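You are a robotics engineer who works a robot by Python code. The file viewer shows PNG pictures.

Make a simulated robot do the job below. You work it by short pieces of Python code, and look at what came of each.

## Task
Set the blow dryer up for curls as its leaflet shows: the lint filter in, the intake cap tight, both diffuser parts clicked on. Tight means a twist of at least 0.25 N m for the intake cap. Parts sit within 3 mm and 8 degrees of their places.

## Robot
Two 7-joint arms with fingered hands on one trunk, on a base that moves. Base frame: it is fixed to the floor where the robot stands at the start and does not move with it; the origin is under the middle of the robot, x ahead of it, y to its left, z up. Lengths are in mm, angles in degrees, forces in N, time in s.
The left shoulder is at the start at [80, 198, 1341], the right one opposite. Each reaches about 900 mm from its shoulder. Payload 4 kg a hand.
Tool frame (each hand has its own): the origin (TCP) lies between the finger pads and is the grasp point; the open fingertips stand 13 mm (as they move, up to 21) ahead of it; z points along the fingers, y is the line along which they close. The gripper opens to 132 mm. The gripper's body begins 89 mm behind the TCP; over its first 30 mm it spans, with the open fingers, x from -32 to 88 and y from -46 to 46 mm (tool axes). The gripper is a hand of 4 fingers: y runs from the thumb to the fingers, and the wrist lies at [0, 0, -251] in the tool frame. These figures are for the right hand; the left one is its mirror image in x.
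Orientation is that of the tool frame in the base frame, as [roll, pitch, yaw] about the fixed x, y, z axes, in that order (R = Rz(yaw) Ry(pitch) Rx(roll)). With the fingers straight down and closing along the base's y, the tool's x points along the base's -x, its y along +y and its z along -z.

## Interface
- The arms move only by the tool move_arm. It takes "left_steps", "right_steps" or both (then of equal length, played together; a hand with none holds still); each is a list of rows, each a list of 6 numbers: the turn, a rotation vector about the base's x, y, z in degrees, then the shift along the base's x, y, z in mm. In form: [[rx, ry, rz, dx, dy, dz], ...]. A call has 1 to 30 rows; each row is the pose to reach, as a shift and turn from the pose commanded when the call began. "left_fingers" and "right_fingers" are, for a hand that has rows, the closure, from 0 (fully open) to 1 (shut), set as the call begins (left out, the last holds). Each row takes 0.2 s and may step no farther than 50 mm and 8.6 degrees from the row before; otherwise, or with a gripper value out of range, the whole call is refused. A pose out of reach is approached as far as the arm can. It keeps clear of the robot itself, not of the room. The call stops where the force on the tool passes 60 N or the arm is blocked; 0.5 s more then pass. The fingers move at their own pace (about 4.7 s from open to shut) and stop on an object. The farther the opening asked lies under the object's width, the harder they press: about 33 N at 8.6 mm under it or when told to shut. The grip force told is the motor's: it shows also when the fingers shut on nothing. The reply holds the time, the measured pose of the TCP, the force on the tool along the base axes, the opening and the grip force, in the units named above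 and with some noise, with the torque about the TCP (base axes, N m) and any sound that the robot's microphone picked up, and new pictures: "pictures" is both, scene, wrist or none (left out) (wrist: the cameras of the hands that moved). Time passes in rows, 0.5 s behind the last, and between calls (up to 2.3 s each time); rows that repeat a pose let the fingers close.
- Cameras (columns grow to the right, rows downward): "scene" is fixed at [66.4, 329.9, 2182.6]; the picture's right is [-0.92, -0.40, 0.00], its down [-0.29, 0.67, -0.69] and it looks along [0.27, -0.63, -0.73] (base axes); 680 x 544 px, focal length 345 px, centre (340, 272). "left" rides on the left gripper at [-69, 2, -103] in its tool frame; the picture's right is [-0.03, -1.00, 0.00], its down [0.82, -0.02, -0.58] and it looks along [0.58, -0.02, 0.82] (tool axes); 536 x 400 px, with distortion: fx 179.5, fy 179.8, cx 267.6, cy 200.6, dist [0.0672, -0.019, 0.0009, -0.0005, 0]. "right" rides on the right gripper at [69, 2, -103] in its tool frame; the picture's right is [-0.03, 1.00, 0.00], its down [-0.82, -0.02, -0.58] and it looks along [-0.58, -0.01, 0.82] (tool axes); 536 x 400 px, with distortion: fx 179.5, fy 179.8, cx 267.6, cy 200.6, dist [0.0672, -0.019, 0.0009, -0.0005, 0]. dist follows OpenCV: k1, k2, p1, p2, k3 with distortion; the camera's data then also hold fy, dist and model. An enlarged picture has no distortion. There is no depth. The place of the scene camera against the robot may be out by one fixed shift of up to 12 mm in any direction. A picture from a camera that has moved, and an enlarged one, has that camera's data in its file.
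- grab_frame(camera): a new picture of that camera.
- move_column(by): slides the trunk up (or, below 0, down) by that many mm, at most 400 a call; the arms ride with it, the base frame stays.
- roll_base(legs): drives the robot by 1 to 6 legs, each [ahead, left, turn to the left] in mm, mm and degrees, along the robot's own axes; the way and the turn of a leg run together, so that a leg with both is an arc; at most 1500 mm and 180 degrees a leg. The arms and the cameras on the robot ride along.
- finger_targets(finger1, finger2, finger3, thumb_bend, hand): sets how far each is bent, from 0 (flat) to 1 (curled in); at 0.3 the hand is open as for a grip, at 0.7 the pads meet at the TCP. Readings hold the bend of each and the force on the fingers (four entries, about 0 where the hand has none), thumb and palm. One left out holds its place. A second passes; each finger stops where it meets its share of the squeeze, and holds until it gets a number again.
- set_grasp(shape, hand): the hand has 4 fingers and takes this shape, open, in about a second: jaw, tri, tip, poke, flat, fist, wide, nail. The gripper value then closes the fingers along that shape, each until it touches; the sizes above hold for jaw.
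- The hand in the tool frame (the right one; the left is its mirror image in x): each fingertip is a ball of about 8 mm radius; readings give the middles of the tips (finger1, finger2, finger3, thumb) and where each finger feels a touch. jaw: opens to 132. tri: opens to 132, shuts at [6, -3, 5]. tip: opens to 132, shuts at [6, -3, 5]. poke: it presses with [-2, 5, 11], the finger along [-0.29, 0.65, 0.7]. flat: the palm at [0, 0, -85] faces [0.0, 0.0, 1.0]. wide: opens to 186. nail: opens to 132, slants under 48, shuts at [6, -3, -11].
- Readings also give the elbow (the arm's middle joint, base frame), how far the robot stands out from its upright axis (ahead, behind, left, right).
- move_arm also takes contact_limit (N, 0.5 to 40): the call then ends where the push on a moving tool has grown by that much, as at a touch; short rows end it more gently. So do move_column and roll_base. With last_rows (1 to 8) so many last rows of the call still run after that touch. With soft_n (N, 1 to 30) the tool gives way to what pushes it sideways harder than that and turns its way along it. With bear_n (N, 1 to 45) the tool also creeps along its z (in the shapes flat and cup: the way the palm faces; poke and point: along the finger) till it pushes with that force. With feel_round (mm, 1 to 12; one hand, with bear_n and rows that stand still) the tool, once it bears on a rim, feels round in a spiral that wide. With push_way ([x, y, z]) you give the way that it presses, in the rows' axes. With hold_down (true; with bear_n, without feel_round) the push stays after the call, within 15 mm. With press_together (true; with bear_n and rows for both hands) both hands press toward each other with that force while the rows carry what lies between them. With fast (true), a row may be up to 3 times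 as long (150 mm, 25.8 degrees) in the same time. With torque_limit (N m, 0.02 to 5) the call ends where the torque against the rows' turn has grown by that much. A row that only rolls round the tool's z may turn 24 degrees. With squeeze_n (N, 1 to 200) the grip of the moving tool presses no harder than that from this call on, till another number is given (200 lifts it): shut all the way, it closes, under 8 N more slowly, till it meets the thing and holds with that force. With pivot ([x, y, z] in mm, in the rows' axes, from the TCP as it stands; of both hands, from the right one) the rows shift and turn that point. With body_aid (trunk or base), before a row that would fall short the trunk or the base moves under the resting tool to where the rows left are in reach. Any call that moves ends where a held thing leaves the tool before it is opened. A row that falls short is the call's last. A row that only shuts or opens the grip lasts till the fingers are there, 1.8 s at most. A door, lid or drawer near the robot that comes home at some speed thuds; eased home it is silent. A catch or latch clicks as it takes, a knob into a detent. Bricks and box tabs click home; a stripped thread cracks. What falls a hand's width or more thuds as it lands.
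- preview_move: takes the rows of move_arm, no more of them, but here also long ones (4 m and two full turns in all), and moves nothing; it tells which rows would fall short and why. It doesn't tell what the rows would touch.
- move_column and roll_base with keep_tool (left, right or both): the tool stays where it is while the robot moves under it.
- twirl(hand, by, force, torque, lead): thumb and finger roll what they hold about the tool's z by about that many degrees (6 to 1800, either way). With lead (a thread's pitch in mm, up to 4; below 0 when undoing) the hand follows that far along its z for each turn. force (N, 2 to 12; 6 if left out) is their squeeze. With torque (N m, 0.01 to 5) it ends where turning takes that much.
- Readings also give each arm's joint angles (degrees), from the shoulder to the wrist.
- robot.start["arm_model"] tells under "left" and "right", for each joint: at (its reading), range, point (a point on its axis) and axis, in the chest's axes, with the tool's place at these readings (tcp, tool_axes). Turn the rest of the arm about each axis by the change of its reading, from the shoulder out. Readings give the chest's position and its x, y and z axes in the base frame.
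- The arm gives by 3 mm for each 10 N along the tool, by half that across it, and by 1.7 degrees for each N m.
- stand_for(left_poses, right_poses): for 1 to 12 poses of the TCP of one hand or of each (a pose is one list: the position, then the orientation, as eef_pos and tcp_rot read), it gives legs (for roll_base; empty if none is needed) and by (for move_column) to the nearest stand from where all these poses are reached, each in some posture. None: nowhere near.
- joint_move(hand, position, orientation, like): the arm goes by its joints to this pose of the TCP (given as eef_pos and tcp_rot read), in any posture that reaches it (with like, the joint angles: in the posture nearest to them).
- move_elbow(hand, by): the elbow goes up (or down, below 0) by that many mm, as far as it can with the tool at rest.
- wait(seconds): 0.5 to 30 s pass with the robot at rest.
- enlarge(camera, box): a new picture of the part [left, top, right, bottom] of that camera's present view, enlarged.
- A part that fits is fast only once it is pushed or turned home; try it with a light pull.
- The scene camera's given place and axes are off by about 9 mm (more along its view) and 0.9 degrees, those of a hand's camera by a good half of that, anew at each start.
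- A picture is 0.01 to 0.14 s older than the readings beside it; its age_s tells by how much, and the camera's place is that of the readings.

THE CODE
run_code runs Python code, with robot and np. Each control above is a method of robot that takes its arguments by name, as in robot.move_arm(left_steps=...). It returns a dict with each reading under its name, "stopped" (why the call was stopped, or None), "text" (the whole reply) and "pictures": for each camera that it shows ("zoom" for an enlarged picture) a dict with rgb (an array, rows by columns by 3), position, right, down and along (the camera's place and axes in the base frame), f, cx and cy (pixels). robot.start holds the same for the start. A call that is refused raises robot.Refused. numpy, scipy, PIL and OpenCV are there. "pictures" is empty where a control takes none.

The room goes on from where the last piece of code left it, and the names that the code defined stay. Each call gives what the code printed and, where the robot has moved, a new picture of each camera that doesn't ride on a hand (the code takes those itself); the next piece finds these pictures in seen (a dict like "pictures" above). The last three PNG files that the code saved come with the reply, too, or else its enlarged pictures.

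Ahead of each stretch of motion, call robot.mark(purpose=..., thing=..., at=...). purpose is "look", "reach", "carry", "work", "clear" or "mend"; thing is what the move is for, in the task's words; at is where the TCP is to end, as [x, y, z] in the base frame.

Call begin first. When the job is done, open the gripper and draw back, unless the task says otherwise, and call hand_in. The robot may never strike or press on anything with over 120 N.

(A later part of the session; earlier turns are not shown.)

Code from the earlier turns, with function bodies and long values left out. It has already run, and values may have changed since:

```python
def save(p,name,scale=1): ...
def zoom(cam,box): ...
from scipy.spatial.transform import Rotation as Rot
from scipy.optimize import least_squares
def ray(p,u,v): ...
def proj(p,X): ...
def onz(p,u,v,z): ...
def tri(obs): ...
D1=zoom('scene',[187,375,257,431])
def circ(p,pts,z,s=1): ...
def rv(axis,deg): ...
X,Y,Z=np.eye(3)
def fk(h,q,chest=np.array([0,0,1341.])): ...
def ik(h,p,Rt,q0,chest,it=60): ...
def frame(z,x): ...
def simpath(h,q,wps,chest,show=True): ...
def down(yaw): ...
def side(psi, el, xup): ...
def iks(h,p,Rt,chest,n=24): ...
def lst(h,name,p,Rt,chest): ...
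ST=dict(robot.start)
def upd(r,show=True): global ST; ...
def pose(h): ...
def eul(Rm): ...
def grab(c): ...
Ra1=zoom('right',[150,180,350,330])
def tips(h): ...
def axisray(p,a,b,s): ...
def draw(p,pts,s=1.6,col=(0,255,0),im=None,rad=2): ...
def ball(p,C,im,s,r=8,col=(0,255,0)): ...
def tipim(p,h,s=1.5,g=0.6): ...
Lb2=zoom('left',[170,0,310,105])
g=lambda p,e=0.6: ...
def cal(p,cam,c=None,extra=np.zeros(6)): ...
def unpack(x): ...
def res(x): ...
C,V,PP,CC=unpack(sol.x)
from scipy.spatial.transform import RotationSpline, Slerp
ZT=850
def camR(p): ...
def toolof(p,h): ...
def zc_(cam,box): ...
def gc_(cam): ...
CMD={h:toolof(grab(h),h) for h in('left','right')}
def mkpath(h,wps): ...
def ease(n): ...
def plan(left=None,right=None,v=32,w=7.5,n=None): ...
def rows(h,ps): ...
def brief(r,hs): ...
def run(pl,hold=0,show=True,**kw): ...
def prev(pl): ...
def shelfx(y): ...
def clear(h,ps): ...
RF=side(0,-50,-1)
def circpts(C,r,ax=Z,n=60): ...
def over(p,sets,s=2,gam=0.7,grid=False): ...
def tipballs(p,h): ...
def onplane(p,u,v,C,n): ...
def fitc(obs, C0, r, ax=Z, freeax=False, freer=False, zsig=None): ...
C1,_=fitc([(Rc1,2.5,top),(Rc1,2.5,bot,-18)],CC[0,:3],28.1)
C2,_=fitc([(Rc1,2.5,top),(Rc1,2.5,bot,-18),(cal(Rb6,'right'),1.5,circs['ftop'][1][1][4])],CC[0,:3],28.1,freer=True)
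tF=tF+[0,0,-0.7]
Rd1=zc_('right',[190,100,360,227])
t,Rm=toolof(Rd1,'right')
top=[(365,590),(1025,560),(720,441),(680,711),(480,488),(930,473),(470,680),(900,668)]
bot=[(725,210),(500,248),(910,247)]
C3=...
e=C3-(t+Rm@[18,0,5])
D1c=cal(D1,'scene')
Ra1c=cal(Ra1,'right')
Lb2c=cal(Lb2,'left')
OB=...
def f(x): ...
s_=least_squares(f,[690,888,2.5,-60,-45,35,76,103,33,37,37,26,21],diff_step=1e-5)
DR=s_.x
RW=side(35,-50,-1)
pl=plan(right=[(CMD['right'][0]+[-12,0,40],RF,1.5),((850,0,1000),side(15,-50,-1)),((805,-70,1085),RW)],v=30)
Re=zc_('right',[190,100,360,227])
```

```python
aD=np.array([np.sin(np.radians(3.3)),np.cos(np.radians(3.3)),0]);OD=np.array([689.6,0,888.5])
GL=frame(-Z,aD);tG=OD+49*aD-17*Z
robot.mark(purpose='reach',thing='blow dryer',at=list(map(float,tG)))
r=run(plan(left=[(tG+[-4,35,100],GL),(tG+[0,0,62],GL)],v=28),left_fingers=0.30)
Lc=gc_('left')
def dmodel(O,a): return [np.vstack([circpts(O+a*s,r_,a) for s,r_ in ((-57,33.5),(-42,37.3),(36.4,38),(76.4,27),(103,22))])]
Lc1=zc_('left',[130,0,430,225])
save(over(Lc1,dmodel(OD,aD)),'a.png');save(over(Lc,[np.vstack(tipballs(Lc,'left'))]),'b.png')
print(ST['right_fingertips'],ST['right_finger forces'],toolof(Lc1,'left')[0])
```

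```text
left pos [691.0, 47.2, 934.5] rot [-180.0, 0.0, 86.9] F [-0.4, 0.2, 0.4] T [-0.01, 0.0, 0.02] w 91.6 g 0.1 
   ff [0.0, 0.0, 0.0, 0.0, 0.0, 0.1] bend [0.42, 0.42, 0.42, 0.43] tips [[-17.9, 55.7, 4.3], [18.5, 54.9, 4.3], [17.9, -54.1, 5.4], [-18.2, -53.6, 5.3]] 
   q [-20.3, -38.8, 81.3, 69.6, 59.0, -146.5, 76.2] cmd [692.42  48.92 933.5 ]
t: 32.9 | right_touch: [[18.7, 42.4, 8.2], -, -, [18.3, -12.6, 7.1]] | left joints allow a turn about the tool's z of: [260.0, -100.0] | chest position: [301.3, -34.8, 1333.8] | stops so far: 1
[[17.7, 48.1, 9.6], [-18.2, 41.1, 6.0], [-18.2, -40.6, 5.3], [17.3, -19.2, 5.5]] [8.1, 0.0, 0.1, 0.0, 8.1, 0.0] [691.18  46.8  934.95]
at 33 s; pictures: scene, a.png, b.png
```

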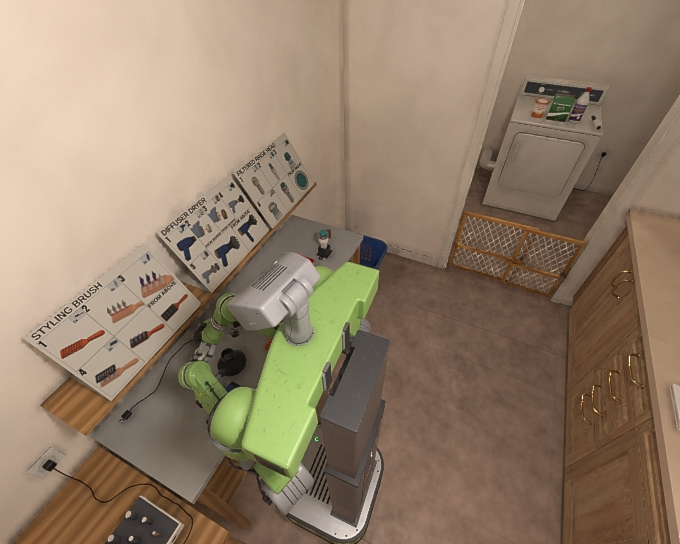

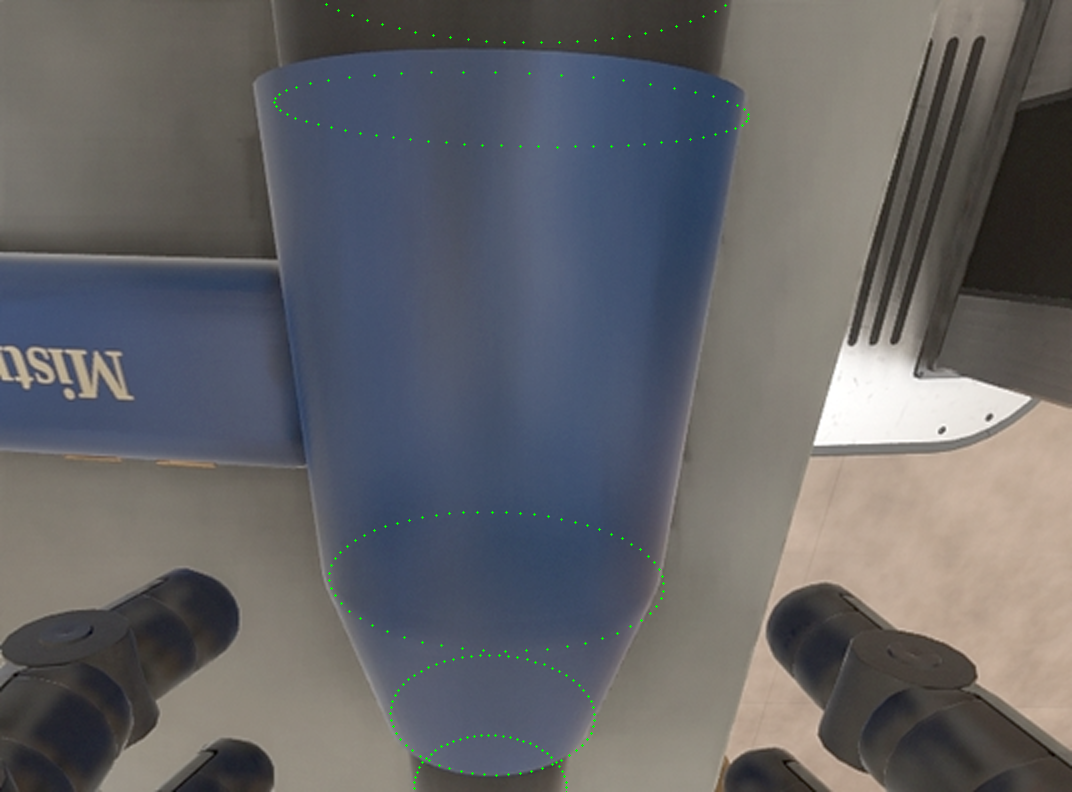

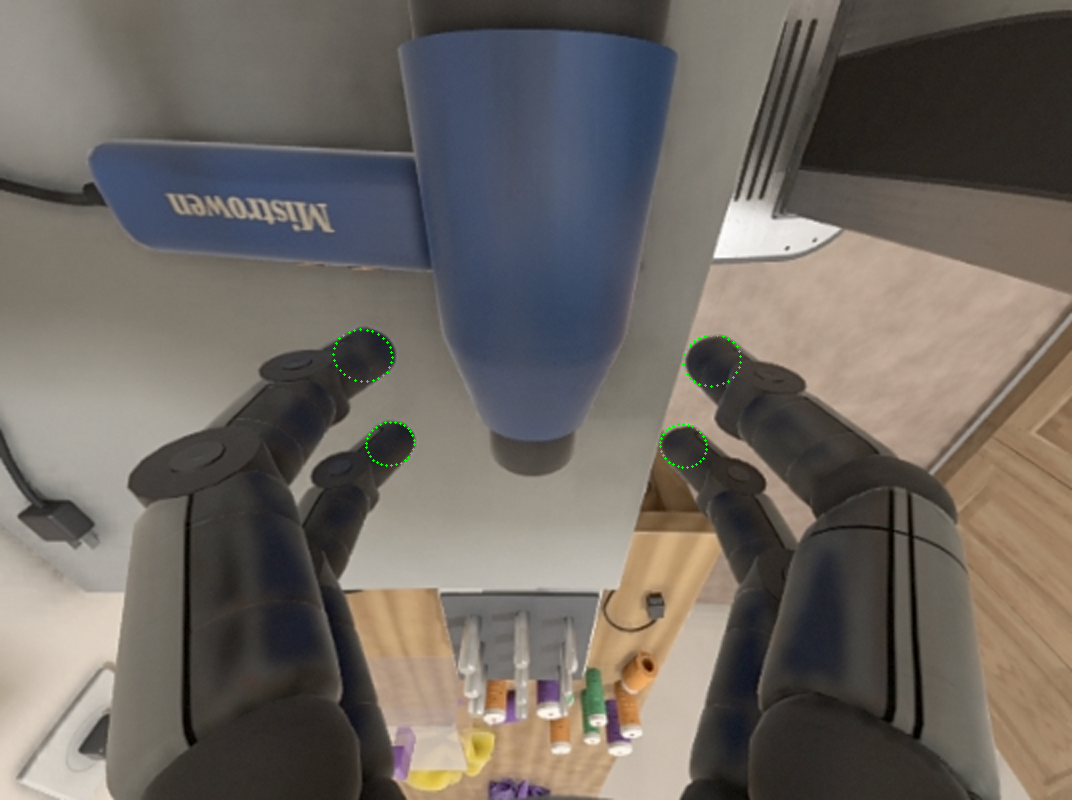

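```python
t,Rm=toolof(Lc1,'left')
for a,z in (((305,468),900),((185,466),885),((280,262),900)): print(Rm.T@(onz(Lc1,a[0]/2,a[1]/2,z)-t))
aD=np.array([np.sin(np.radians(3.0)),np.cos(np.radians(3.0)),0]);OD=np.array([690.7,0,890.]);GL=frame(-Z,aD)
tG=CMD['left'][0]+(OD+47.5*aD-16*Z-t);print(tG)
robot.mark(purpose='reach',thing='blow dryer',at=list(map(float,tG)))
r=run(plan(left=[(tG+[0,0,35],GL),(tG,GL)],v=16))
if not r['stopped'] and max(ST['left_finger forces'])<3:
    r=run({'left':[CMD['left']]},left_fingers=1.0,squeeze_n=200)
Ld=gc_('left');save(over(Ld,dmodel(OD,aD)),'a.png')
```

```text
[-35.22  39.44  34.86]
[-30.76  69.39  49.79]
[-68.7   38.95  34.87]
[694.43  49.56 872.55]
left pos [693.3, 49.4, 872.1] rot [-180.0, 0.1, 86.9] F [0.3, -0.3, -0.1] T [-0.01, 0.04, 0.03] w 91.7 g 0.1 
   ff [0.0, 0.1, 0.0, 0.0, 0.1, 0.1] bend [0.42, 0.42, 0.42, 0.43] tips [[-17.9, 55.7, 4.3], [18.0, 54.1, 4.7], [17.9, -54.1, 5.4], [-18.2, -53.6, 5.3]] 
   q [-19.9, -34.1, 67.9, 71.9, 49.6, -133.8, 66.4] cmd [694.43  49.56 872.55]
t: 34.3 | right_touch: [[18.6, 43.0, 8.2], -, -, [18.7, -12.9, 6.8]] | left joints allow a turn about the tool's z of: [260.0, -110.0] | chest position: [301.4, -34.8, 1333.9] | stops so far: 1
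left pos [693.2, 49.6, 872.2] rot [179.9, 0.0, 86.9] F [0.7, 1.3, -0.5] T [0.04, -0.01, 0.02] w 16.4 g 15.0 
   ff [1.8, 0.0, 0.1, 0.0, 1.0, 0.1] bend [0.75, 0.73, 0.73, 0.65] tips [[-18.5, 1.5, -3.8], [18.0, 4.6, -0.9], [17.7, -4.0, -1.1], [-17.7, -9.0, 0.8]] 
   q [-19.9, -34.2, 67.9, 72.0, 49.5, -133.8, 66.4] cmd [694.43  49.56 872.55]
t: 37.0 | left_mean force: [0.04, 0.1, -0.15] | left_touch: [[-21.4, 23.6, -25.7], -, -, [-22.0, -24.7, -26.1]] | right_mean force: [-0.02, -0.06, 0.1] | right_touch: [[19.0, 42.6, 8.0], -, -, [18.0, -13.1, 6.3]] | left joints allow a turn about the tool's z of: [260.0, -110.0] | chest position: [301.4, -34.7, 1333.9] | stops so far: 1
at 37 s; pictures: scene, a.png
```

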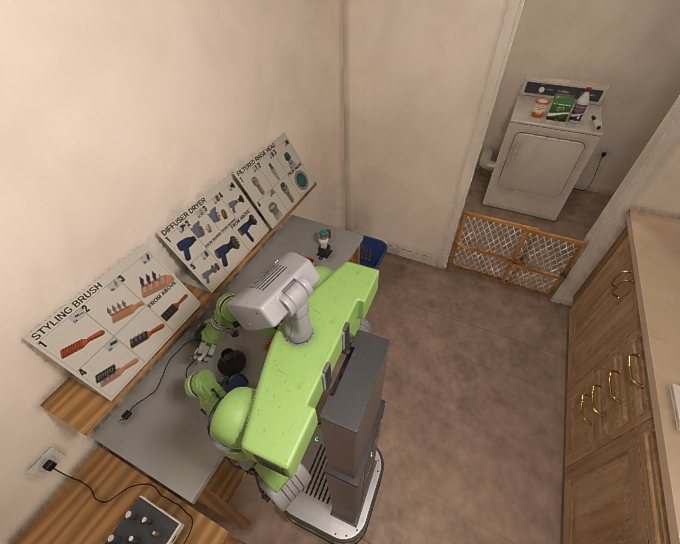

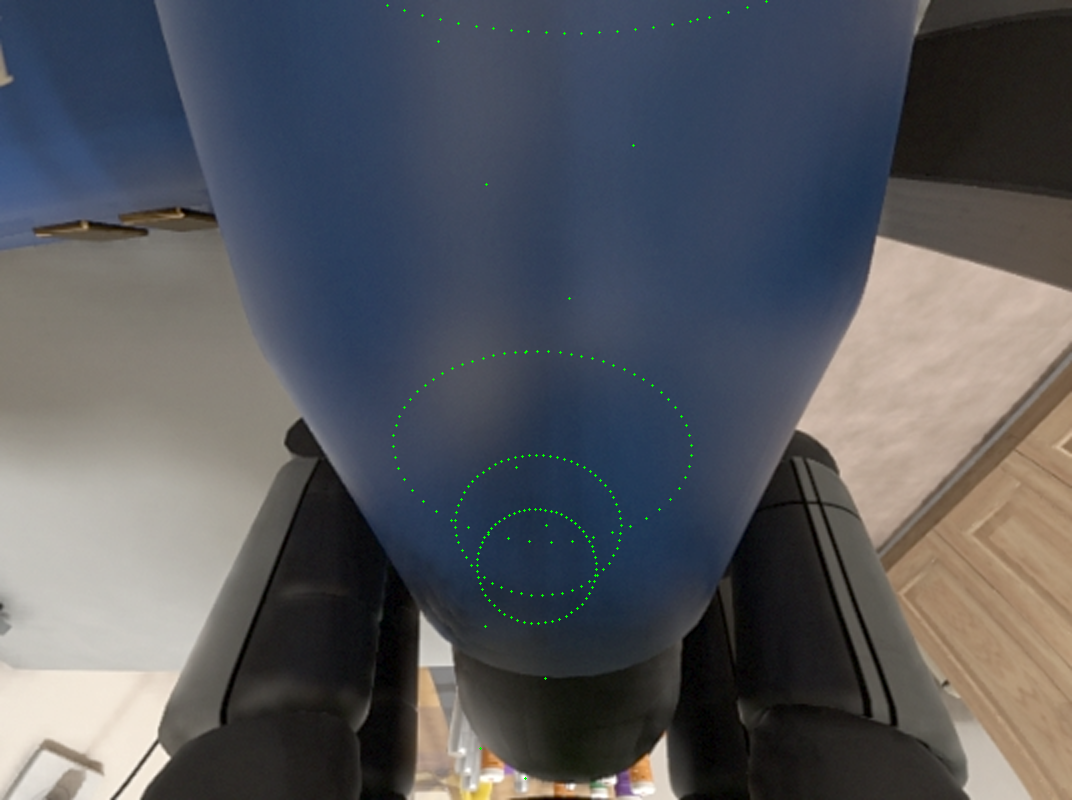

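```python
Sf=zc_('scene',[170,345,270,425]);save(g(Sf,0.7),'a.png',1.6)
Rf=gc_('right');save(Rf,'b.png',2)
PROF=[(-59,33.5),(-44.5,33.5),(-44.5,38),(35.5,38),(75.5,27),(75.5,22),(103,22)]
def silres(p,uv,O,a,prof=PROF):
    # signed distance of each ray from the surface of revolution
    S=np.concatenate([np.linspace(prof[i],prof[i+1],60) for i in range(len(prof)-1)]);out=[]
    for u,v in uv:
        o,d=ray(p,u,v);tt=np.linspace(20,400,1500)+max(0,np.linalg.norm(O-o)-200);Q=o+np.outer(tt,d)-O;s=Q@a;rr=np.linalg.norm(Q-np.outer(s,a),axis=1)
        pr=np.interp(s,[q[0]+1e-3*i for i,q in enumerate(prof)],[q[1] for q in prof]);e=np.maximum(rr-pr,np.maximum(prof[0][0]-s,s-prof[-1][0]))
        out.append(e.min())
    return np.array(out)
uv=np.array([(155,2),(205,185),(250,320),(300,415),(380,545),(430,620),(455,660),(462,705),(570,781),(679,700),(680,660),(705,605),(760,500),(800,420),(872,255),(890,170),(915,20)])/2
def f(x):
    a=rv(Z,x[3])@rv(X,x[4])@aD
    return silres(Ld,uv,x[:3],a)
s_=least_squares(f,[690,-15,905,0,15],diff_step=None,x_scale=1);print(s_.x,s_.fun)
O=s_.x[:3];a=rv(Z,s_.x[3])@rv(X,s_.x[4])@aD
t,Rm=toolof(Ld,'left');print(Rm.T@(O-t),Rm.T@a)
save(over(Ld,dmodel(O,a)),'c.png')
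```

```text
[692.88 -33.63 899.68   5.42  19.27] [-0.01  0.09 -0.24 -0.03  0.26 -0.02  0.09  0.18 -0.26  0.28  0.11 -0.15  0.05 -0.11 -0.03  0.09  0.05]
[-83.38   4.63 -28.81] [ 0.94 -0.09 -0.33]
at 37 s; pictures: a.png, b.png, c.png
```

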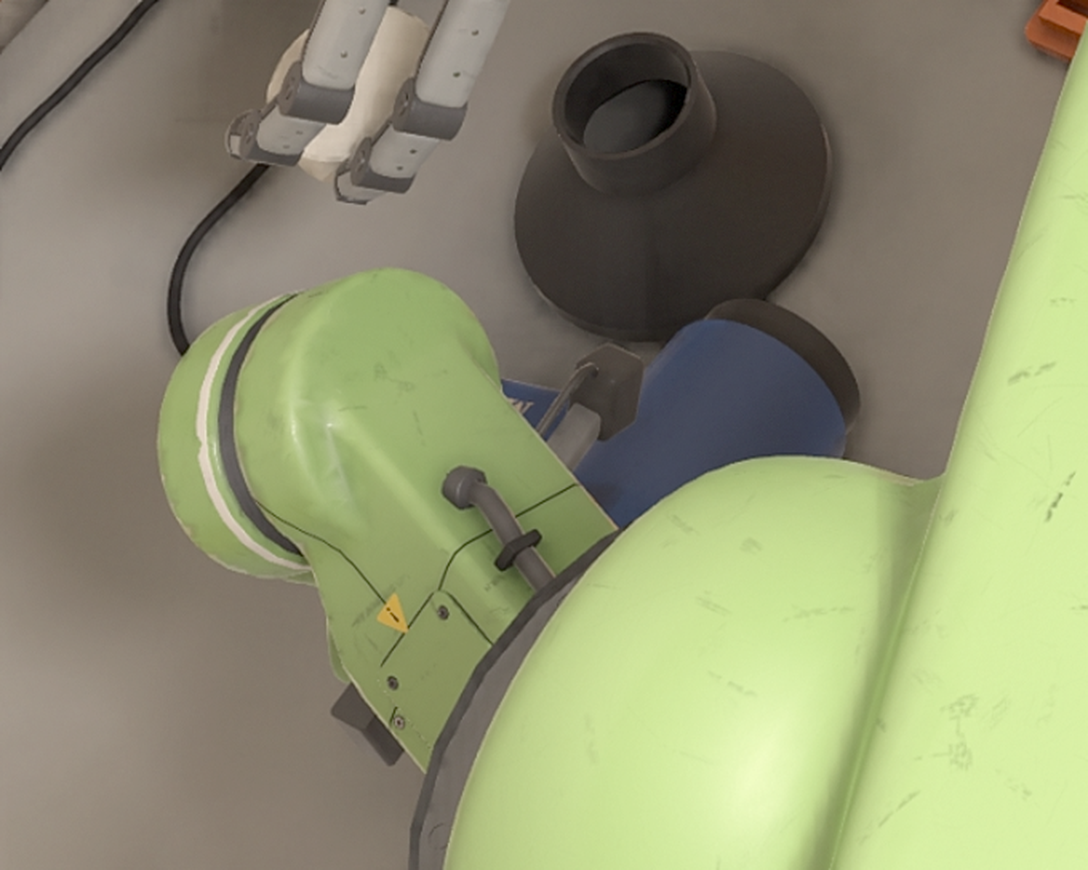

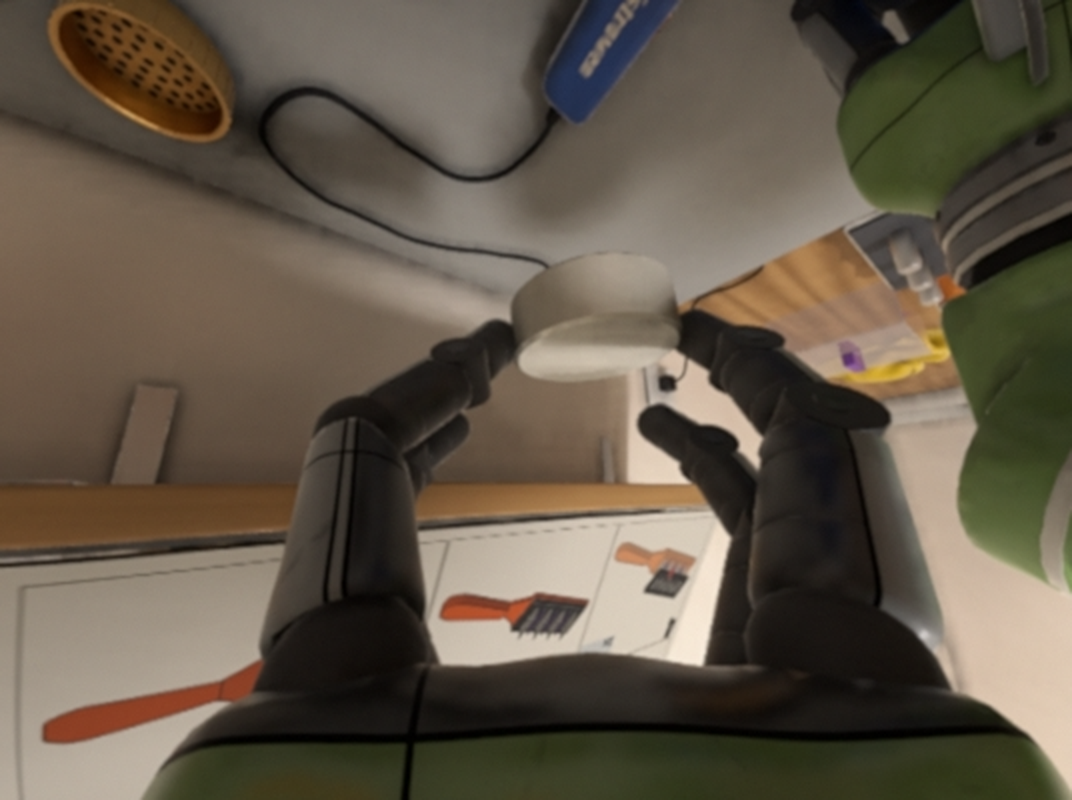

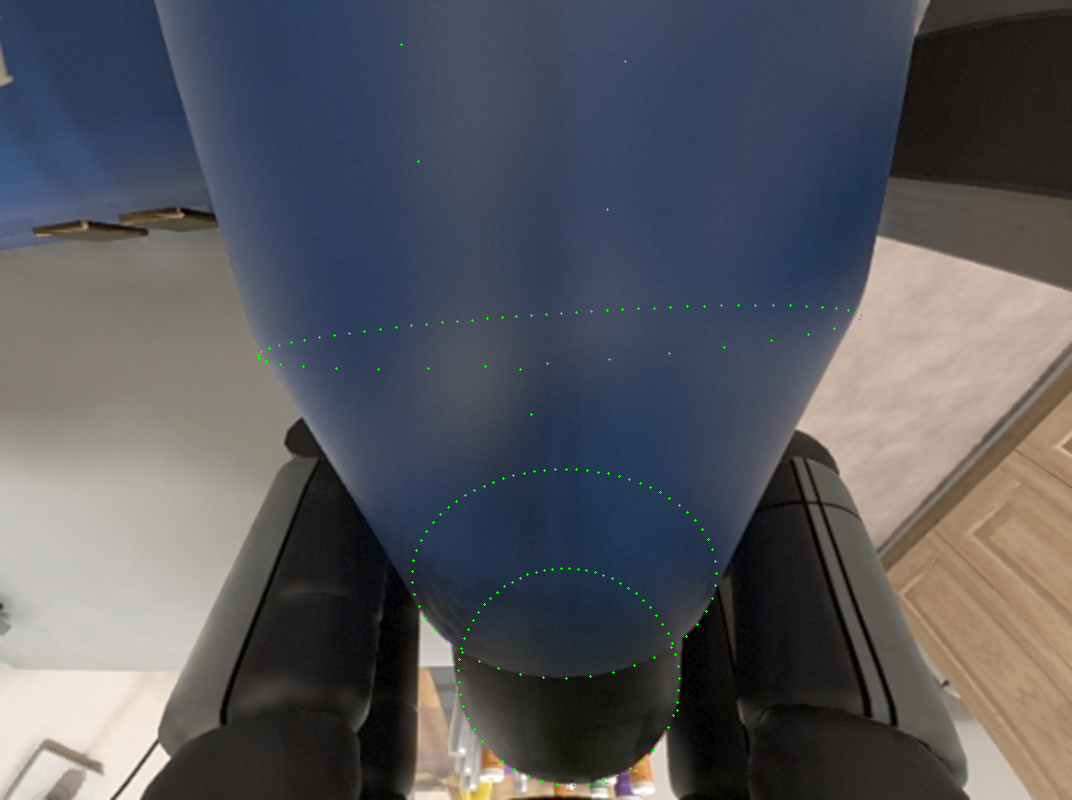

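```python
robot.mark(purpose='mend',thing='blow dryer',at=list(map(float,CMD['left'][0])))
r=run({'left':[CMD['left']]},hold=6,left_fingers=0.28)
Le=gc_('left');save(over(Le,dmodel(np.array([693,-36,890]),rv(Z,5.4)@aD)),'a.png')
```

```text
left pos [693.0, 47.8, 873.6] rot [179.9, 0.1, 86.9] F [-0.4, 0.6, 0.3] T [0.0, 0.03, -0.02] w 95.2 g 0.0 
   ff [0.1, 0.0, 0.1, 0.0, 0.1, 0.0] bend [0.41, 0.41, 0.42, 0.41] tips [[-17.9, 55.7, 5.0], [18.1, 54.5, 5.1], [17.8, -54.8, 4.9], [-17.6, -54.2, 5.1]] 
   q [-19.9, -34.2, 68.0, 72.0, 49.6, -133.9, 66.4] cmd [694.43  49.56 872.55]
t: 40.6 | left_mean force: [-0.01, 0.29, -0.73] | right_mean force: [0.06, 0.01, 0.01] | right_touch: [[19.5, 43.7, 7.6], -, -, [18.6, -13.3, 6.1]] | left joints allow a turn about the tool's z of: [260.0, -110.0] | chest position: [301.3, -34.8, 1333.9] | stops so far: 1
at 41 s; pictures: scene, a.png
```

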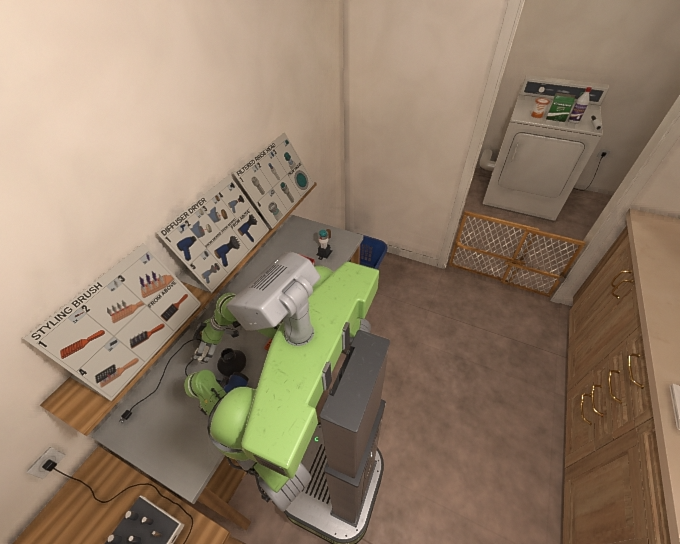

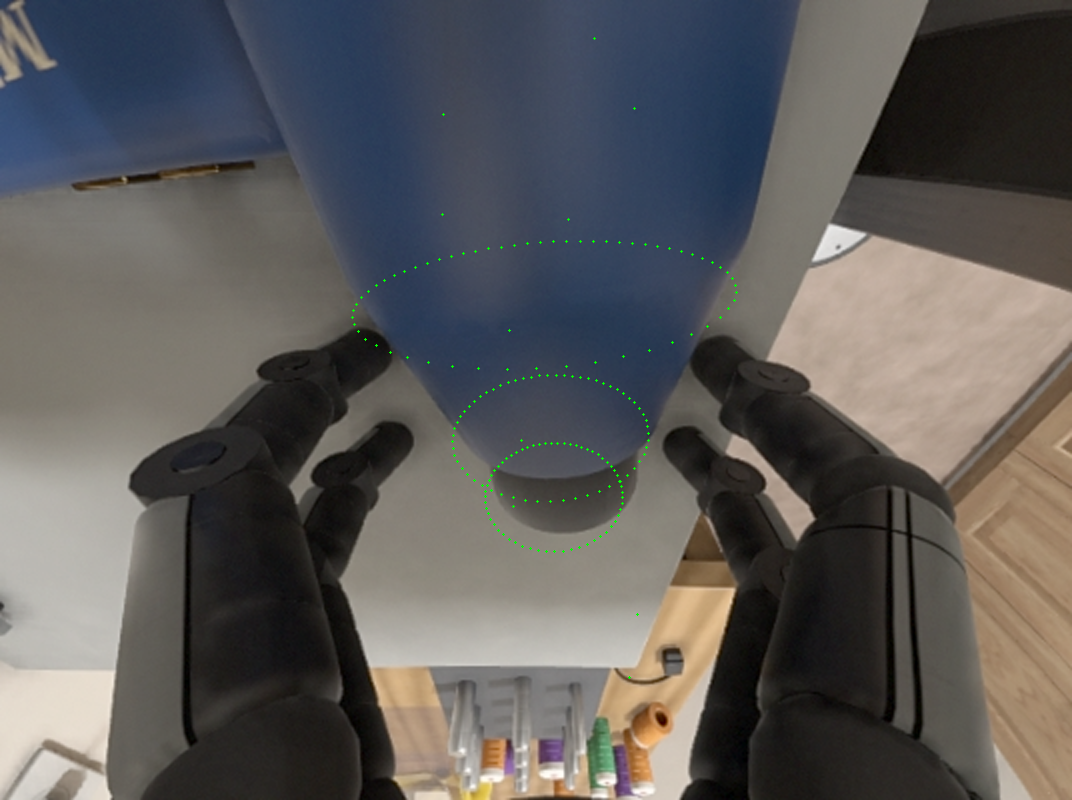

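```python
uv=np.array([(227,3),(288,152),(345,275),(430,392),(480,455),(498,500),(565,533),(634,490),(660,422),(720,292),(756,210),(780,100),(800,3)])/2
def f(x):
    a=rv(Z,x[3])@aD
    return silres(Le,uv,x[:3],a)
s_=least_squares(f,[693,-45,890,8]);print(s_.x,s_.fun)
O2=s_.x[:3].copy();a2=rv(Z,s_.x[3])@aD
Sg=zc_('scene',[190,335,270,399]);save(over(Sg,dmodel(O2,a2)+[circpts(CC[2,:3],CC[2,3]),circpts(CC[3,:3],CC[3,3])],1.6),'a.png')
def gpose(O,a,phi=28,s=6):
    h=np.cross(a,Z);G_=frame(-Z*np.cos(np.radians(phi))+h*np.sin(np.radians(phi)),a)
    return O+a*s-G_@[0,0,5],G_
tG,GL=gpose(O2,a2)
c=CMD['left']
pl=plan(left=[(c[0]+[-4,-22,32],rv(Y,-8)@c[1]),(tG-42*GL[:,2],GL)],v=20,w=5);print(tG,len(pl['left']));prev(pl)
for p,Rm in pl['left']: print(p+Rm@[-18,55,5],p+Rm@[-18,-55,5])
```

```text
[694.2  -42.64 888.79   8.04] [-0.24  0.06 -0.39 -0.33  0.14  0.39  0.32  0.08  0.6  -0.41 -0.14 -0.2  -0.27]
[691.33 -36.87 893.21] 9
every row is in reach
left fingertips at the last pose, as now bent (base frame): [[724.0, -52.0, 952.0], [719.0, -16.0, 952.0], [623.0, -25.0, 900.0], [626.0, -61.0, 900.0]]
[747.98  25.37 874.64] [638.16  31.22 872.23]
[746.96  18.69 888.49] [637.35  24.6  881.31]
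[744.97   8.46 905.15] [636.04  14.25 891.  ]
[741.58  -5.38 919.18] [634.14  -0.49 896.13]
[737.54 -18.87 931.54] [632.23 -16.38 899.85]
[732.75 -32.16 941.76] [630.29 -33.34 901.75]
[728.61 -42.08 947.65] [628.79 -46.71 901.68]
[725.59 -48.72 950.57] [627.76 -55.91 900.78]
[723.98 -52.06 951.7 ] [627.24 -60.6  900.05]
at 41 s; pictures: scene, a.png
```

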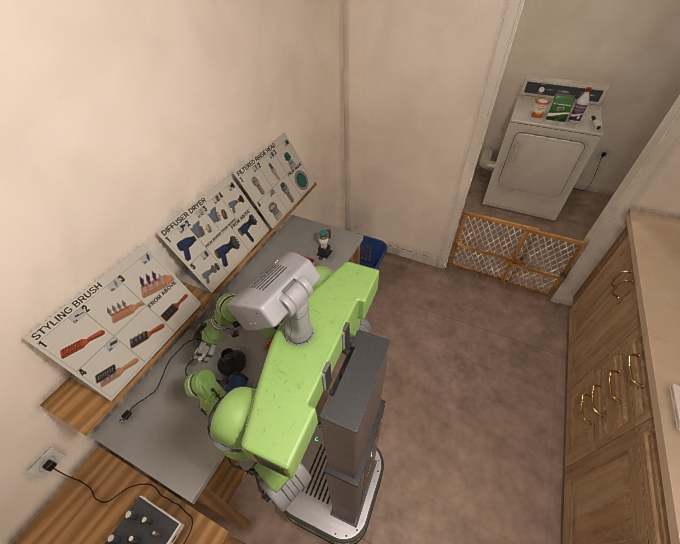

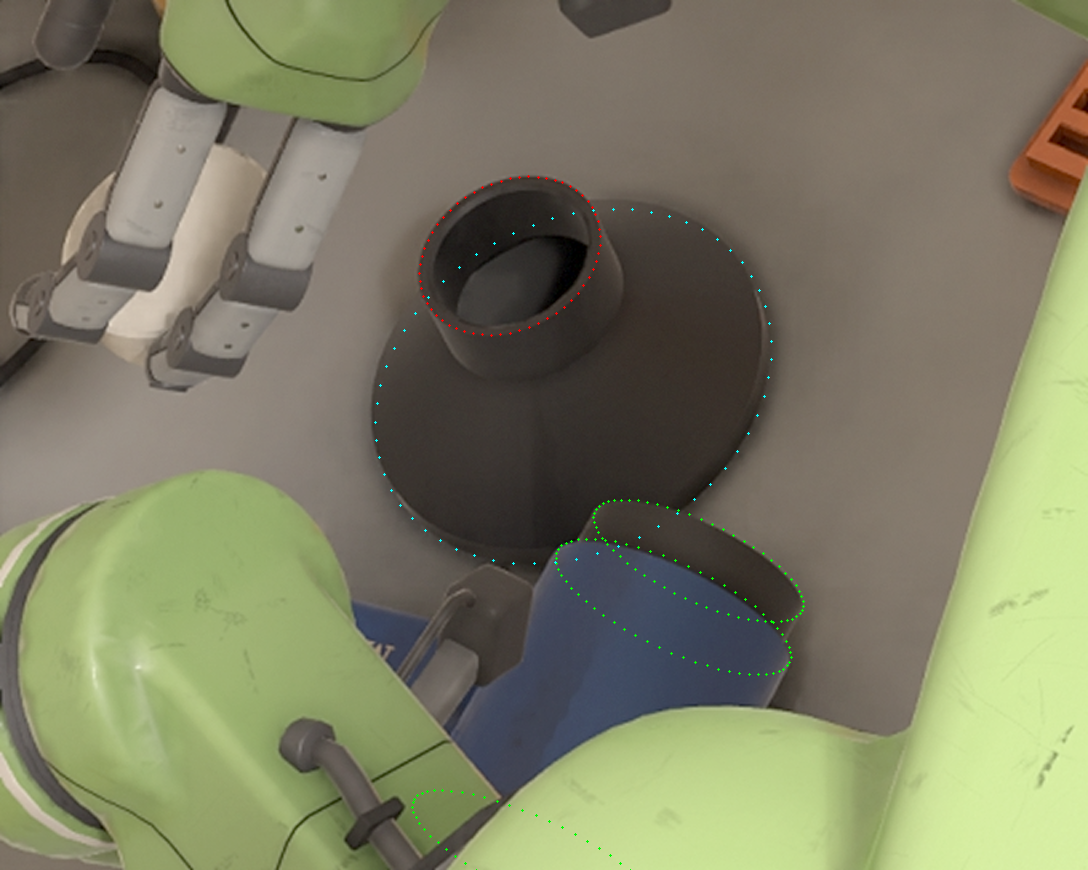

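```python
tG,GL=gpose(O2,a2,29)
off=CMD['left'][0]-toolof(Le,'left')[0];print(off)
off=np.array([1.0,1.0,-0.5]);tG=tG+off
robot.mark(purpose='mend',thing='blow dryer',at=list(map(float,tG)))
r=run(plan(left=[(c[0]+[-4,-22,30],rv(Y,-8)@c[1]),(tG-30*GL[:,2]+[0,3,0],GL),(tG,GL,2)],v=20,w=5),left_fingers=0.33)
Lf=gc_('left');save(over(Lf,dmodel(O2,a2)+[np.vstack(tipballs(Lf,'left'))]),'a.png')
t,Rm=toolof(Lf,'left');print(Rm.T@(O2-t),Rm.T@a2)
```

```text
[ 2.57  0.21 -0.21]
left pos [690.1, -34.9, 894.0] rot [150.8, 0.0, 95.4] F [-0.4, 0.2, -1.0] T [0.0, 0.03, 0.01] w 87.5 g 0.1 
   ff [0.0, 0.1, 0.0, 0.1, 0.0, 0.1] bend [0.43, 0.43, 0.43, 0.44] tips [[-18.5, 52.5, 5.9], [17.7, 51.9, 5.1], [17.2, -52.4, 4.8], [-17.6, -52.1, 4.8]] 
   q [-48.0, -39.9, 58.4, 88.5, 11.3, -107.6, 84.5] cmd [692.25 -35.88 892.66]
t: 43.7 | right_touch: [[18.8, 42.5, 7.4], -, -, [17.7, -12.9, 6.9]] | left joints allow a turn about the tool's z of: [250.0, -80.0] | chest position: [301.0, -34.8, 1333.9] | stops so far: 1
[-7.66  1.03  5.54] [1. 0. 0.]
at 44 s; pictures: scene, a.png
```

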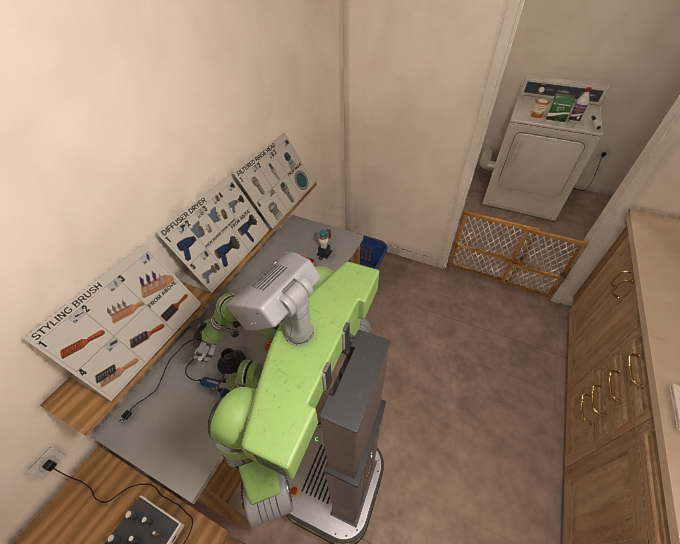

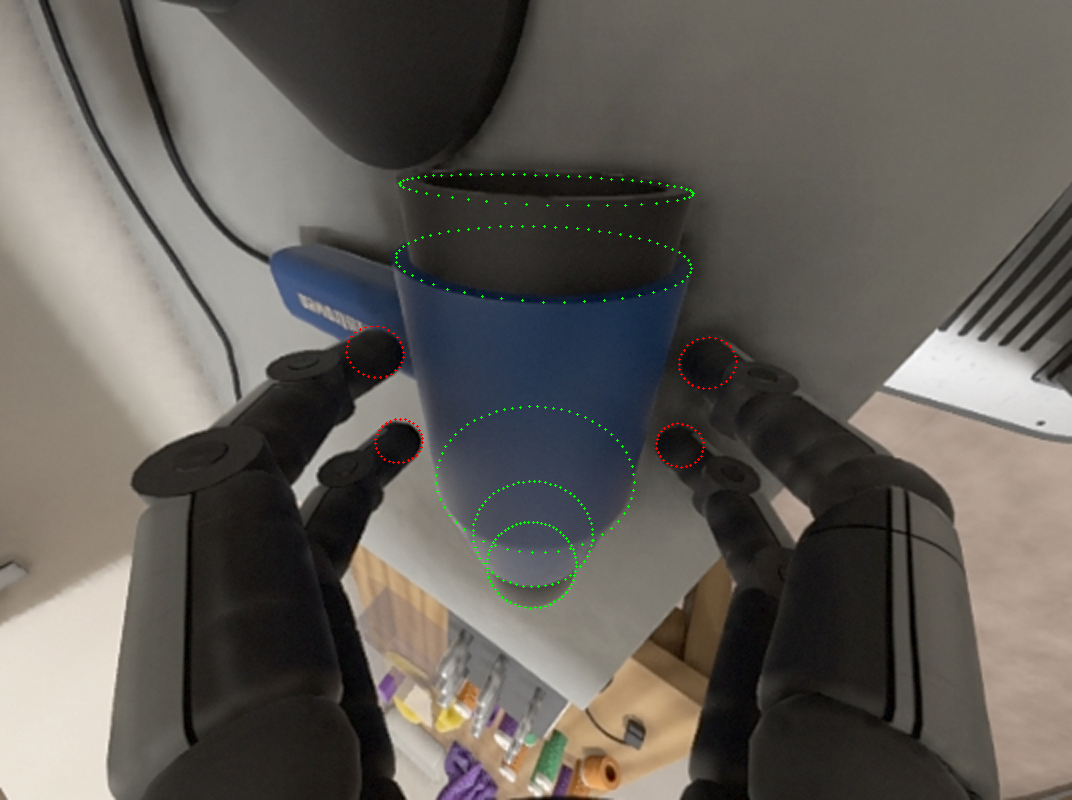

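```python
Lf1=zc_('left',[180,60,360,195])
robot.mark(purpose='reach',thing='blow dryer',at=list(map(float,tG)))
r=run({'left':[CMD['left']]},left_fingers=0.515)
Lg=gc_('left');save(over(Lg,dmodel(O2,a2)+[np.vstack(tipballs(Lg,'left'))]),'a.png')
```

```text
left pos [690.4, -35.4, 894.0] rot [150.7, 0.1, 95.2] F [1.4, 0.1, 2.6] T [-0.02, -0.08, -0.02] w 68.9 g 19.2 
   ff [18.9, 18.8, 17.8, 0.0, 17.9, 0.1] bend [0.49, 0.49, 0.49, 0.49] tips [[-17.7, 43.0, 5.4], [18.3, 42.9, 4.4], [18.4, -41.4, 5.5], [-19.0, -42.3, 4.6]] 
   q [-48.1, -39.9, 58.2, 88.6, 11.1, -107.3, 84.5] cmd [692.25 -35.88 892.66]
t: 45.0 | left_mean force: [0.8, 0.14, 0.77] | left_touch: [[-18.3, 37.3, 6.1], [18.1, 39.0, 5.6], [17.6, -36.0, 4.9], [-17.8, -36.9, 5.1]] | right_mean force: [-0.02, 0.11, -0.11] | right_touch: [[19.1, 42.6, 8.2], -, -, [18.6, -12.8, 7.3]] | left joints allow a turn about the tool's z of: [250.0, -80.0] | chest position: [301.1, -34.8, 1333.9] | stops so far: 1
at 45 s; pictures: scene, a.png
```

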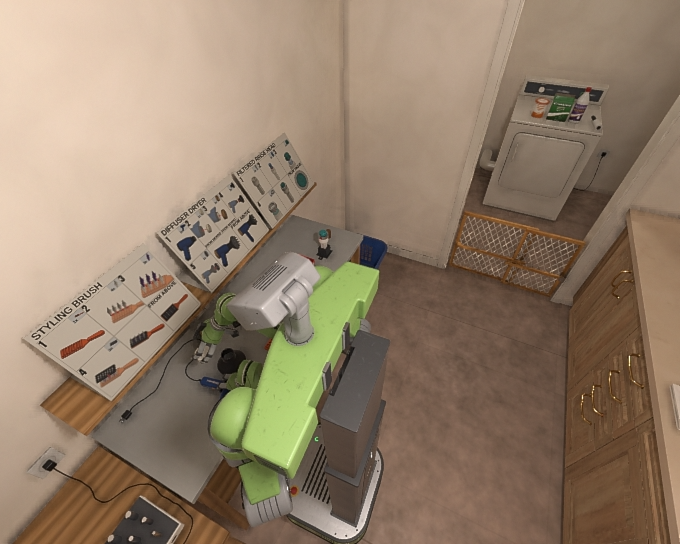

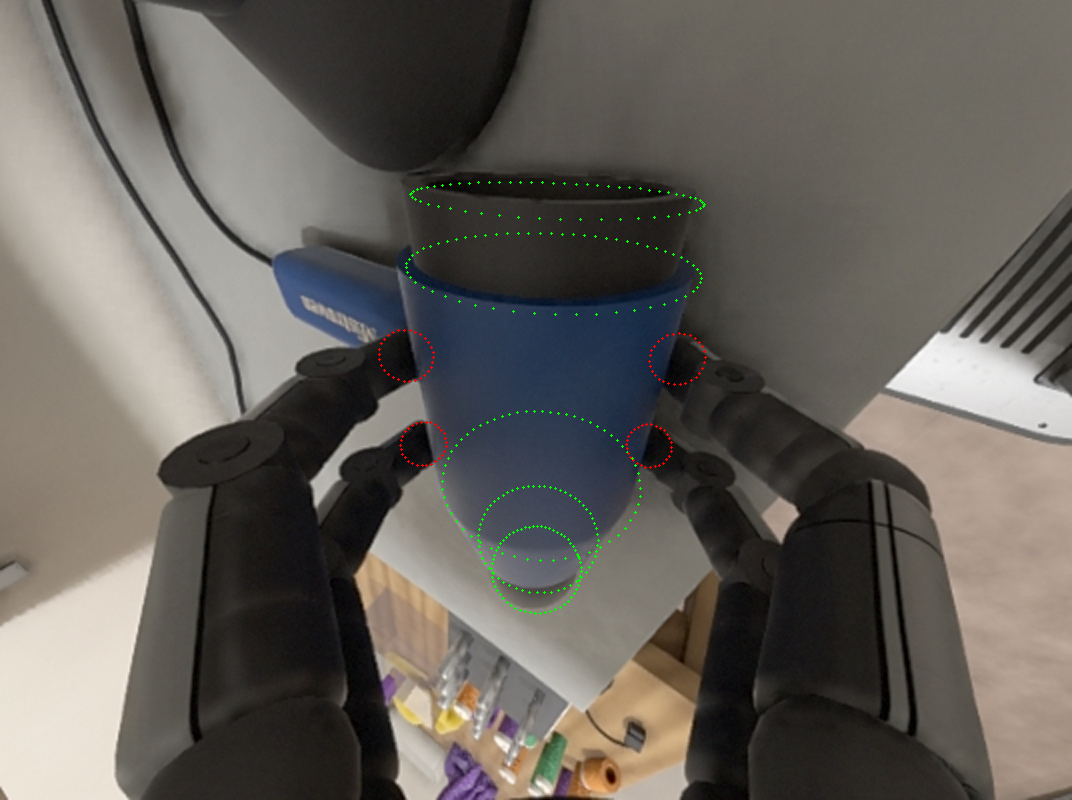

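```python
def intool(p,h):
    # picture with camera data in the tool frame
    t,Rm=toolof(p,h);q=dict(p);q.pop('raw',None)
    q['position']=Rm.T@(p['position']-t)
    for k in('right','down','along'):q[k]=Rm.T@p[k]
    return q
Ret=intool(Re,'right');nF0=RF.T@Z
top=[(536,600),(1186,505),(980,430),(750,468),(600,533),(1130,450)];bot=[(930,201),(700,243),(560,325),(1080,228),(1135,275)];face=[(546,625),(750,703),(1000,660),(1150,578),(1177,530),(980,458),(750,494),(600,682)]
CF,nF=fitc([(Ret,2.5,top),(Ret,2.5,bot,-18),(Ret,2.5,face,1.1,26.7)],[18,14,5],27.8,nF0,freeax=True);print(nF0,np.degrees(np.arccos(nF@nF0)))
save(over(Lf1,dmodel(O2,a2),2.5),'a.png')
def hs(h,p,Rm,op=50):
    sx=1 if h=='right' else -1
    S=[((0,0,-251),62),((0,0,-205),52),((0,0,-165),42),((-48*sx,0,-160),22),((0,20,-105),34),((0,-20,-105),34),((73*sx,2,-108),17)]+[((a,b*(op+dy),z),11) for a in(-18,18) for b in(-1,1) for dy,z in((0,5),(12,-15),(18,-40),(0,-65))]
    return np.array([p+Rm@np.array(c,float) for c,_ in S]),np.array([r_ for _,r_ in S])
def dsph(p,Rm):
    hd=np.array([0,np.sin(np.radians(69)),np.cos(np.radians(69))])
    S=[((x,0,5),r_) for x,r_ in((-38,42),(-10,39),(20,38),(50,32),(80,24))]+[(np.array([-9,0,5])+hd*d,21) for d in(60,90,120,140)]
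    return np.array([p+Rm@np.array(c,float) for c,_ in S]),np.array([r_ for _,r_ in S])
def mind(A,B): return (np.linalg.norm(A[0][:,None]-B[0][None],axis=2)-A[1][:,None]-B[1][None]).min()
def gaps(pl):
    N=len(next(iter(pl.values())));o=[]
    for i in range(N):
        l=pl['left'][i] if 'left' in pl else CMD['left'];r_=pl['right'][i] if 'right' in pl else CMD['right']
        o.append((int(mind(hs('left',*l,43),hs('right',*r_))),int(mind(dsph(*l),hs('right',*r_))),int((dsph(*l)[0][:,2]-dsph(*l)[1]).min()-ZT)))
    return o
def align(a,b):
    c=np.cross(a,b);return np.eye(3) if np.linalg.norm(c)<1e-9 else rv(c,np.degrees(np.arctan2(np.linalg.norm(c),a@b)))
WP=np.array([775,60.]);RU=side(-68,0,-1);RIM_L=np.array([-67.5,0.5,5.3])
tU=np.r_[WP,1030]-RU@RIM_L
RI=align(RW@nF,Z)@RW
tI=np.r_[WP,1030+19+20]-RI@CF
c=CMD['left'];mid=Slerp([0,1],Rot.from_matrix([c[1],RU]))
pl=plan(left=[(c[0]+[2,14,42],mid(0.06).as_matrix(),1.5),((725,45,968),mid(0.6).as_matrix()),(tU,RU)],v=26,w=6.5)
N=len(pl['left']);pr=plan(right=[(tI,RI)],n=9)['right']
pl={'left':pl['left']+[pl['left'][-1]]*2,'right':[CMD['right']]*(N-7)+pr}
print(N,gaps(pl),clear('right',pl['right']),clear('left',pl['left']));prev(pl);print(tI,tU)
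```

```text
C [14.8  14.06  3.32] axis [-0.655, 0.085, -0.751] r 27.80 rms 0.23
[-0.64  0.   -0.77] 4.975443951878697
20 [(79, 131, 2), (70, 119, 16), (60, 103, 33), (54, 93, 43), (49, 85, 48), (49, 76, 49), (54, 67, 47), (56, 59, 44), (63, 53, 39), (74, 49, 35), (86, 47, 31), (90, 46, 27), (95, 46, 23), (96, 44, 19), (94, 38, 16), (88, 31, 14), (78, 22, 11), (71, 17, 10), (70, 16, 9), (72, 19, 8), (62, 22, 8), (57, 23, 8)] shelf 28 table 198 shelf 128 table 4
every row is in reach
left fingertips at the last pose, as now bent (base frame): [[813.0, 76.0, 980.0], [813.0, 76.0, 944.0], [734.0, 44.0, 945.0], [734.0, 44.0, 981.0]]
right fingertips at the last pose, as now bent (base frame): [[758.0, 87.0, 1066.0], [783.0, 94.0, 1092.0], [831.0, 27.0, 1085.0], [795.0, 31.0, 1063.0]]
[ 790.98   52.83 1080.  ] [772.55  64.73 962.5 ]
at 45 s; pictures: scene, a.png
```

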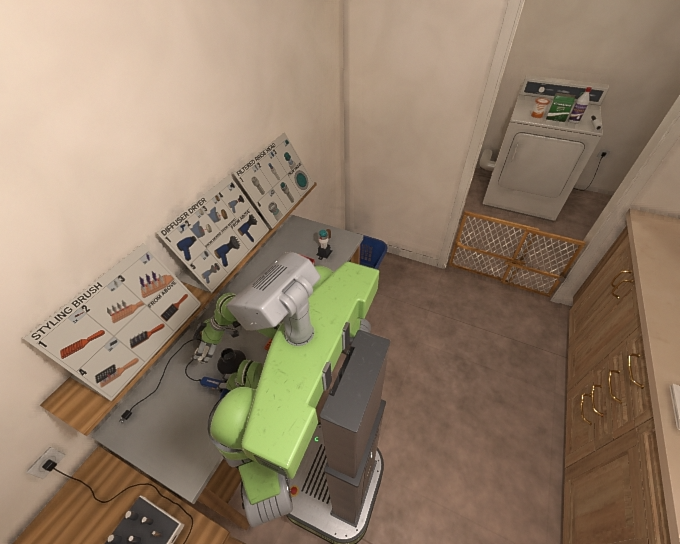

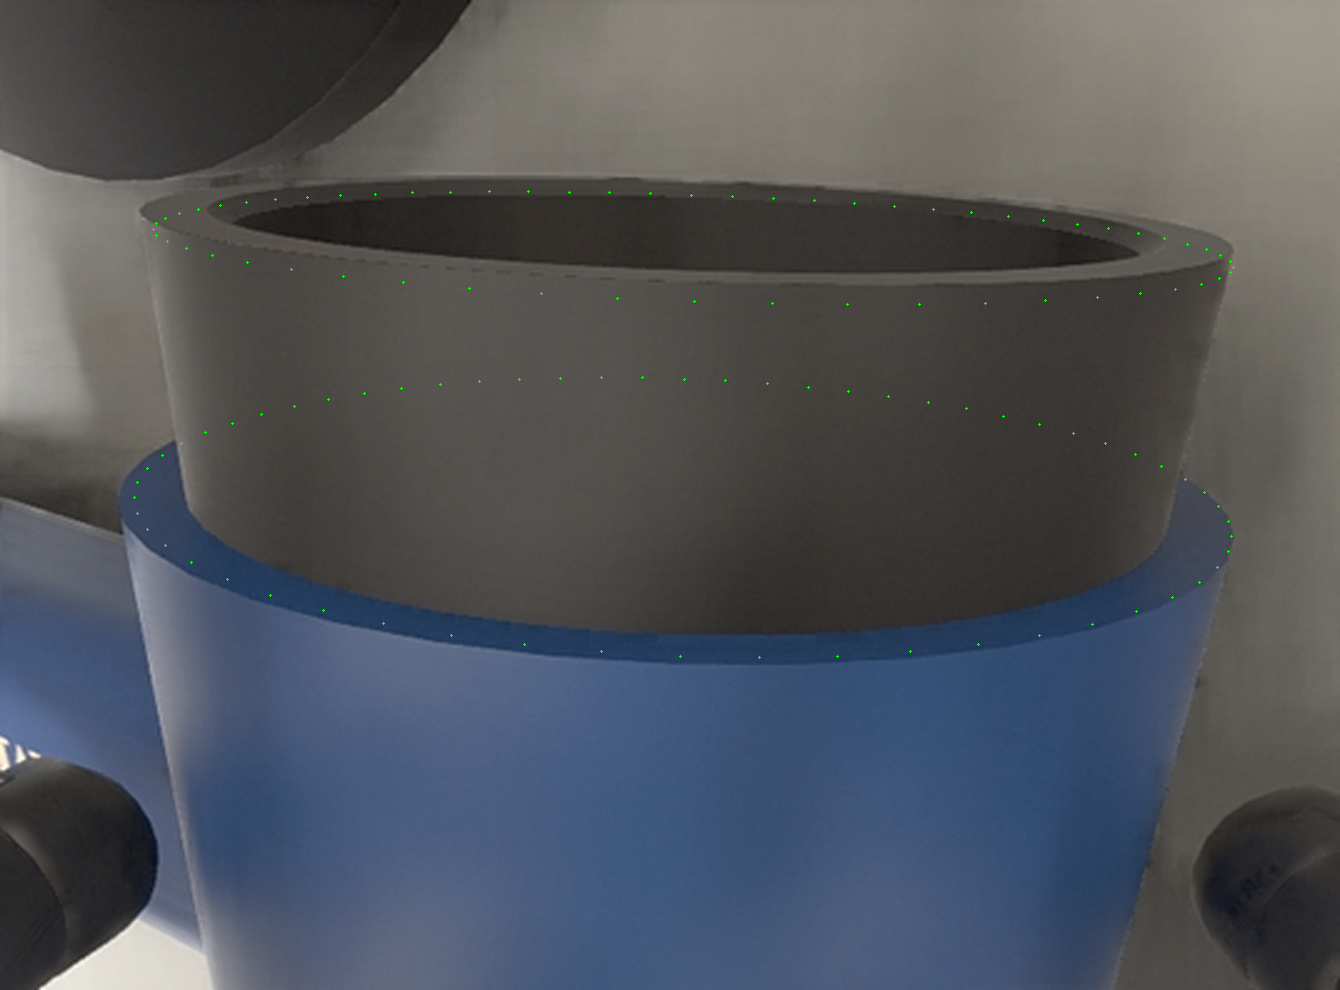

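```python
tU=np.r_[WP,1035]-RU@RIM_L
tI=np.r_[WP,1035+19+18]-RI@CF
pl=plan(left=[(c[0]+[2,14,42],mid(0.06).as_matrix(),1.5),((725,50,970),mid(0.6).as_matrix()),(tU,RU)],v=26,w=6.5)
N=len(pl['left']);pr=plan(right=[((798,0,1094),Slerp([0,1],Rot.from_matrix([RW,RI]))(0.6).as_matrix()),(tI,RI)],n=9)['right']
pl={'left':pl['left']+[pl['left'][-1]]*3,'right':[CMD['right']]*(N-6)+pr}
robot.mark(purpose='carry',thing='blow dryer and lint filter',at=list(map(float,tI)))
r=run(pl)
Lh=zc_('left',[170,0,370,150]);Rh=zc_('right',[180,10,400,200])
save(over(Lh,[],2.5),'a.png');save(over(Rh,[],2.5),'b.png');Sh=zc_('scene',[120,320,260,432]);save(Sh,'c.png',1.6)
```

```text
left pos [709.9, 31.0, 965.9] rot [154.2, 36.9, 92.1] F [0.0, -0.6, -4.4] T [0.0, 0.09, -0.03] w 68.7 g 19.0 
   ff [13.9, 14.7, 16.4, 0.1, 14.1, 0.0] bend [0.49, 0.49, 0.49, 0.48] tips [[-17.7, 43.0, 5.4], [18.3, 42.9, 4.4], [17.6, -43.2, 4.8], [-18.6, -43.8, 5.8]] 
   q [0.3, -53.1, 58.7, 105.5, 61.7, -96.8, 43.4] cmd [709.89  31.07 966.18]
right pos [807.0, -71.6, 1086.8] rot [179.6, 39.8, -145.0] F [-0.2, -0.5, -0.1] T [0.04, 0.02, -0.02] w 52.0 g 8.1 
   ff [8.3, 0.1, 0.0, 0.0, 8.1, 0.0] bend [0.45, 0.5, 0.5, 0.64] tips [[17.7, 48.1, 9.6], [-18.2, 41.1, 6.0], [-18.2, -40.6, 5.3], [17.3, -19.2, 5.5]] 
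   q [-12.7, -39.3, 86.9, 80.9, 50.3, -110.6, -71.4] cmd [ 805.73  -72.14 1087.5 ]
t: 48.0 | left_touch: [[-17.8, 39.1, 6.1], [17.5, 38.2, 6.3], [18.2, -38.3, 4.9], [-18.0, -38.1, 6.3]] | right_touch: [[18.4, 43.6, 8.1], -, -, [17.8, -12.6, 7.0]] | left joints allow a turn about the tool's z of: [230.0, -130.0] | right joints allow a turn about the tool's z of: [240.0, -120.0] | chest position: [300.9, -34.6, 1333.9] | stops so far: 2 | stopped in row 11 (left hand): the arm was blocked (arm near the robot's body); the commanded pose is now the measured one
at 48 s; pictures: scene, a.png, b.png, c.png
```

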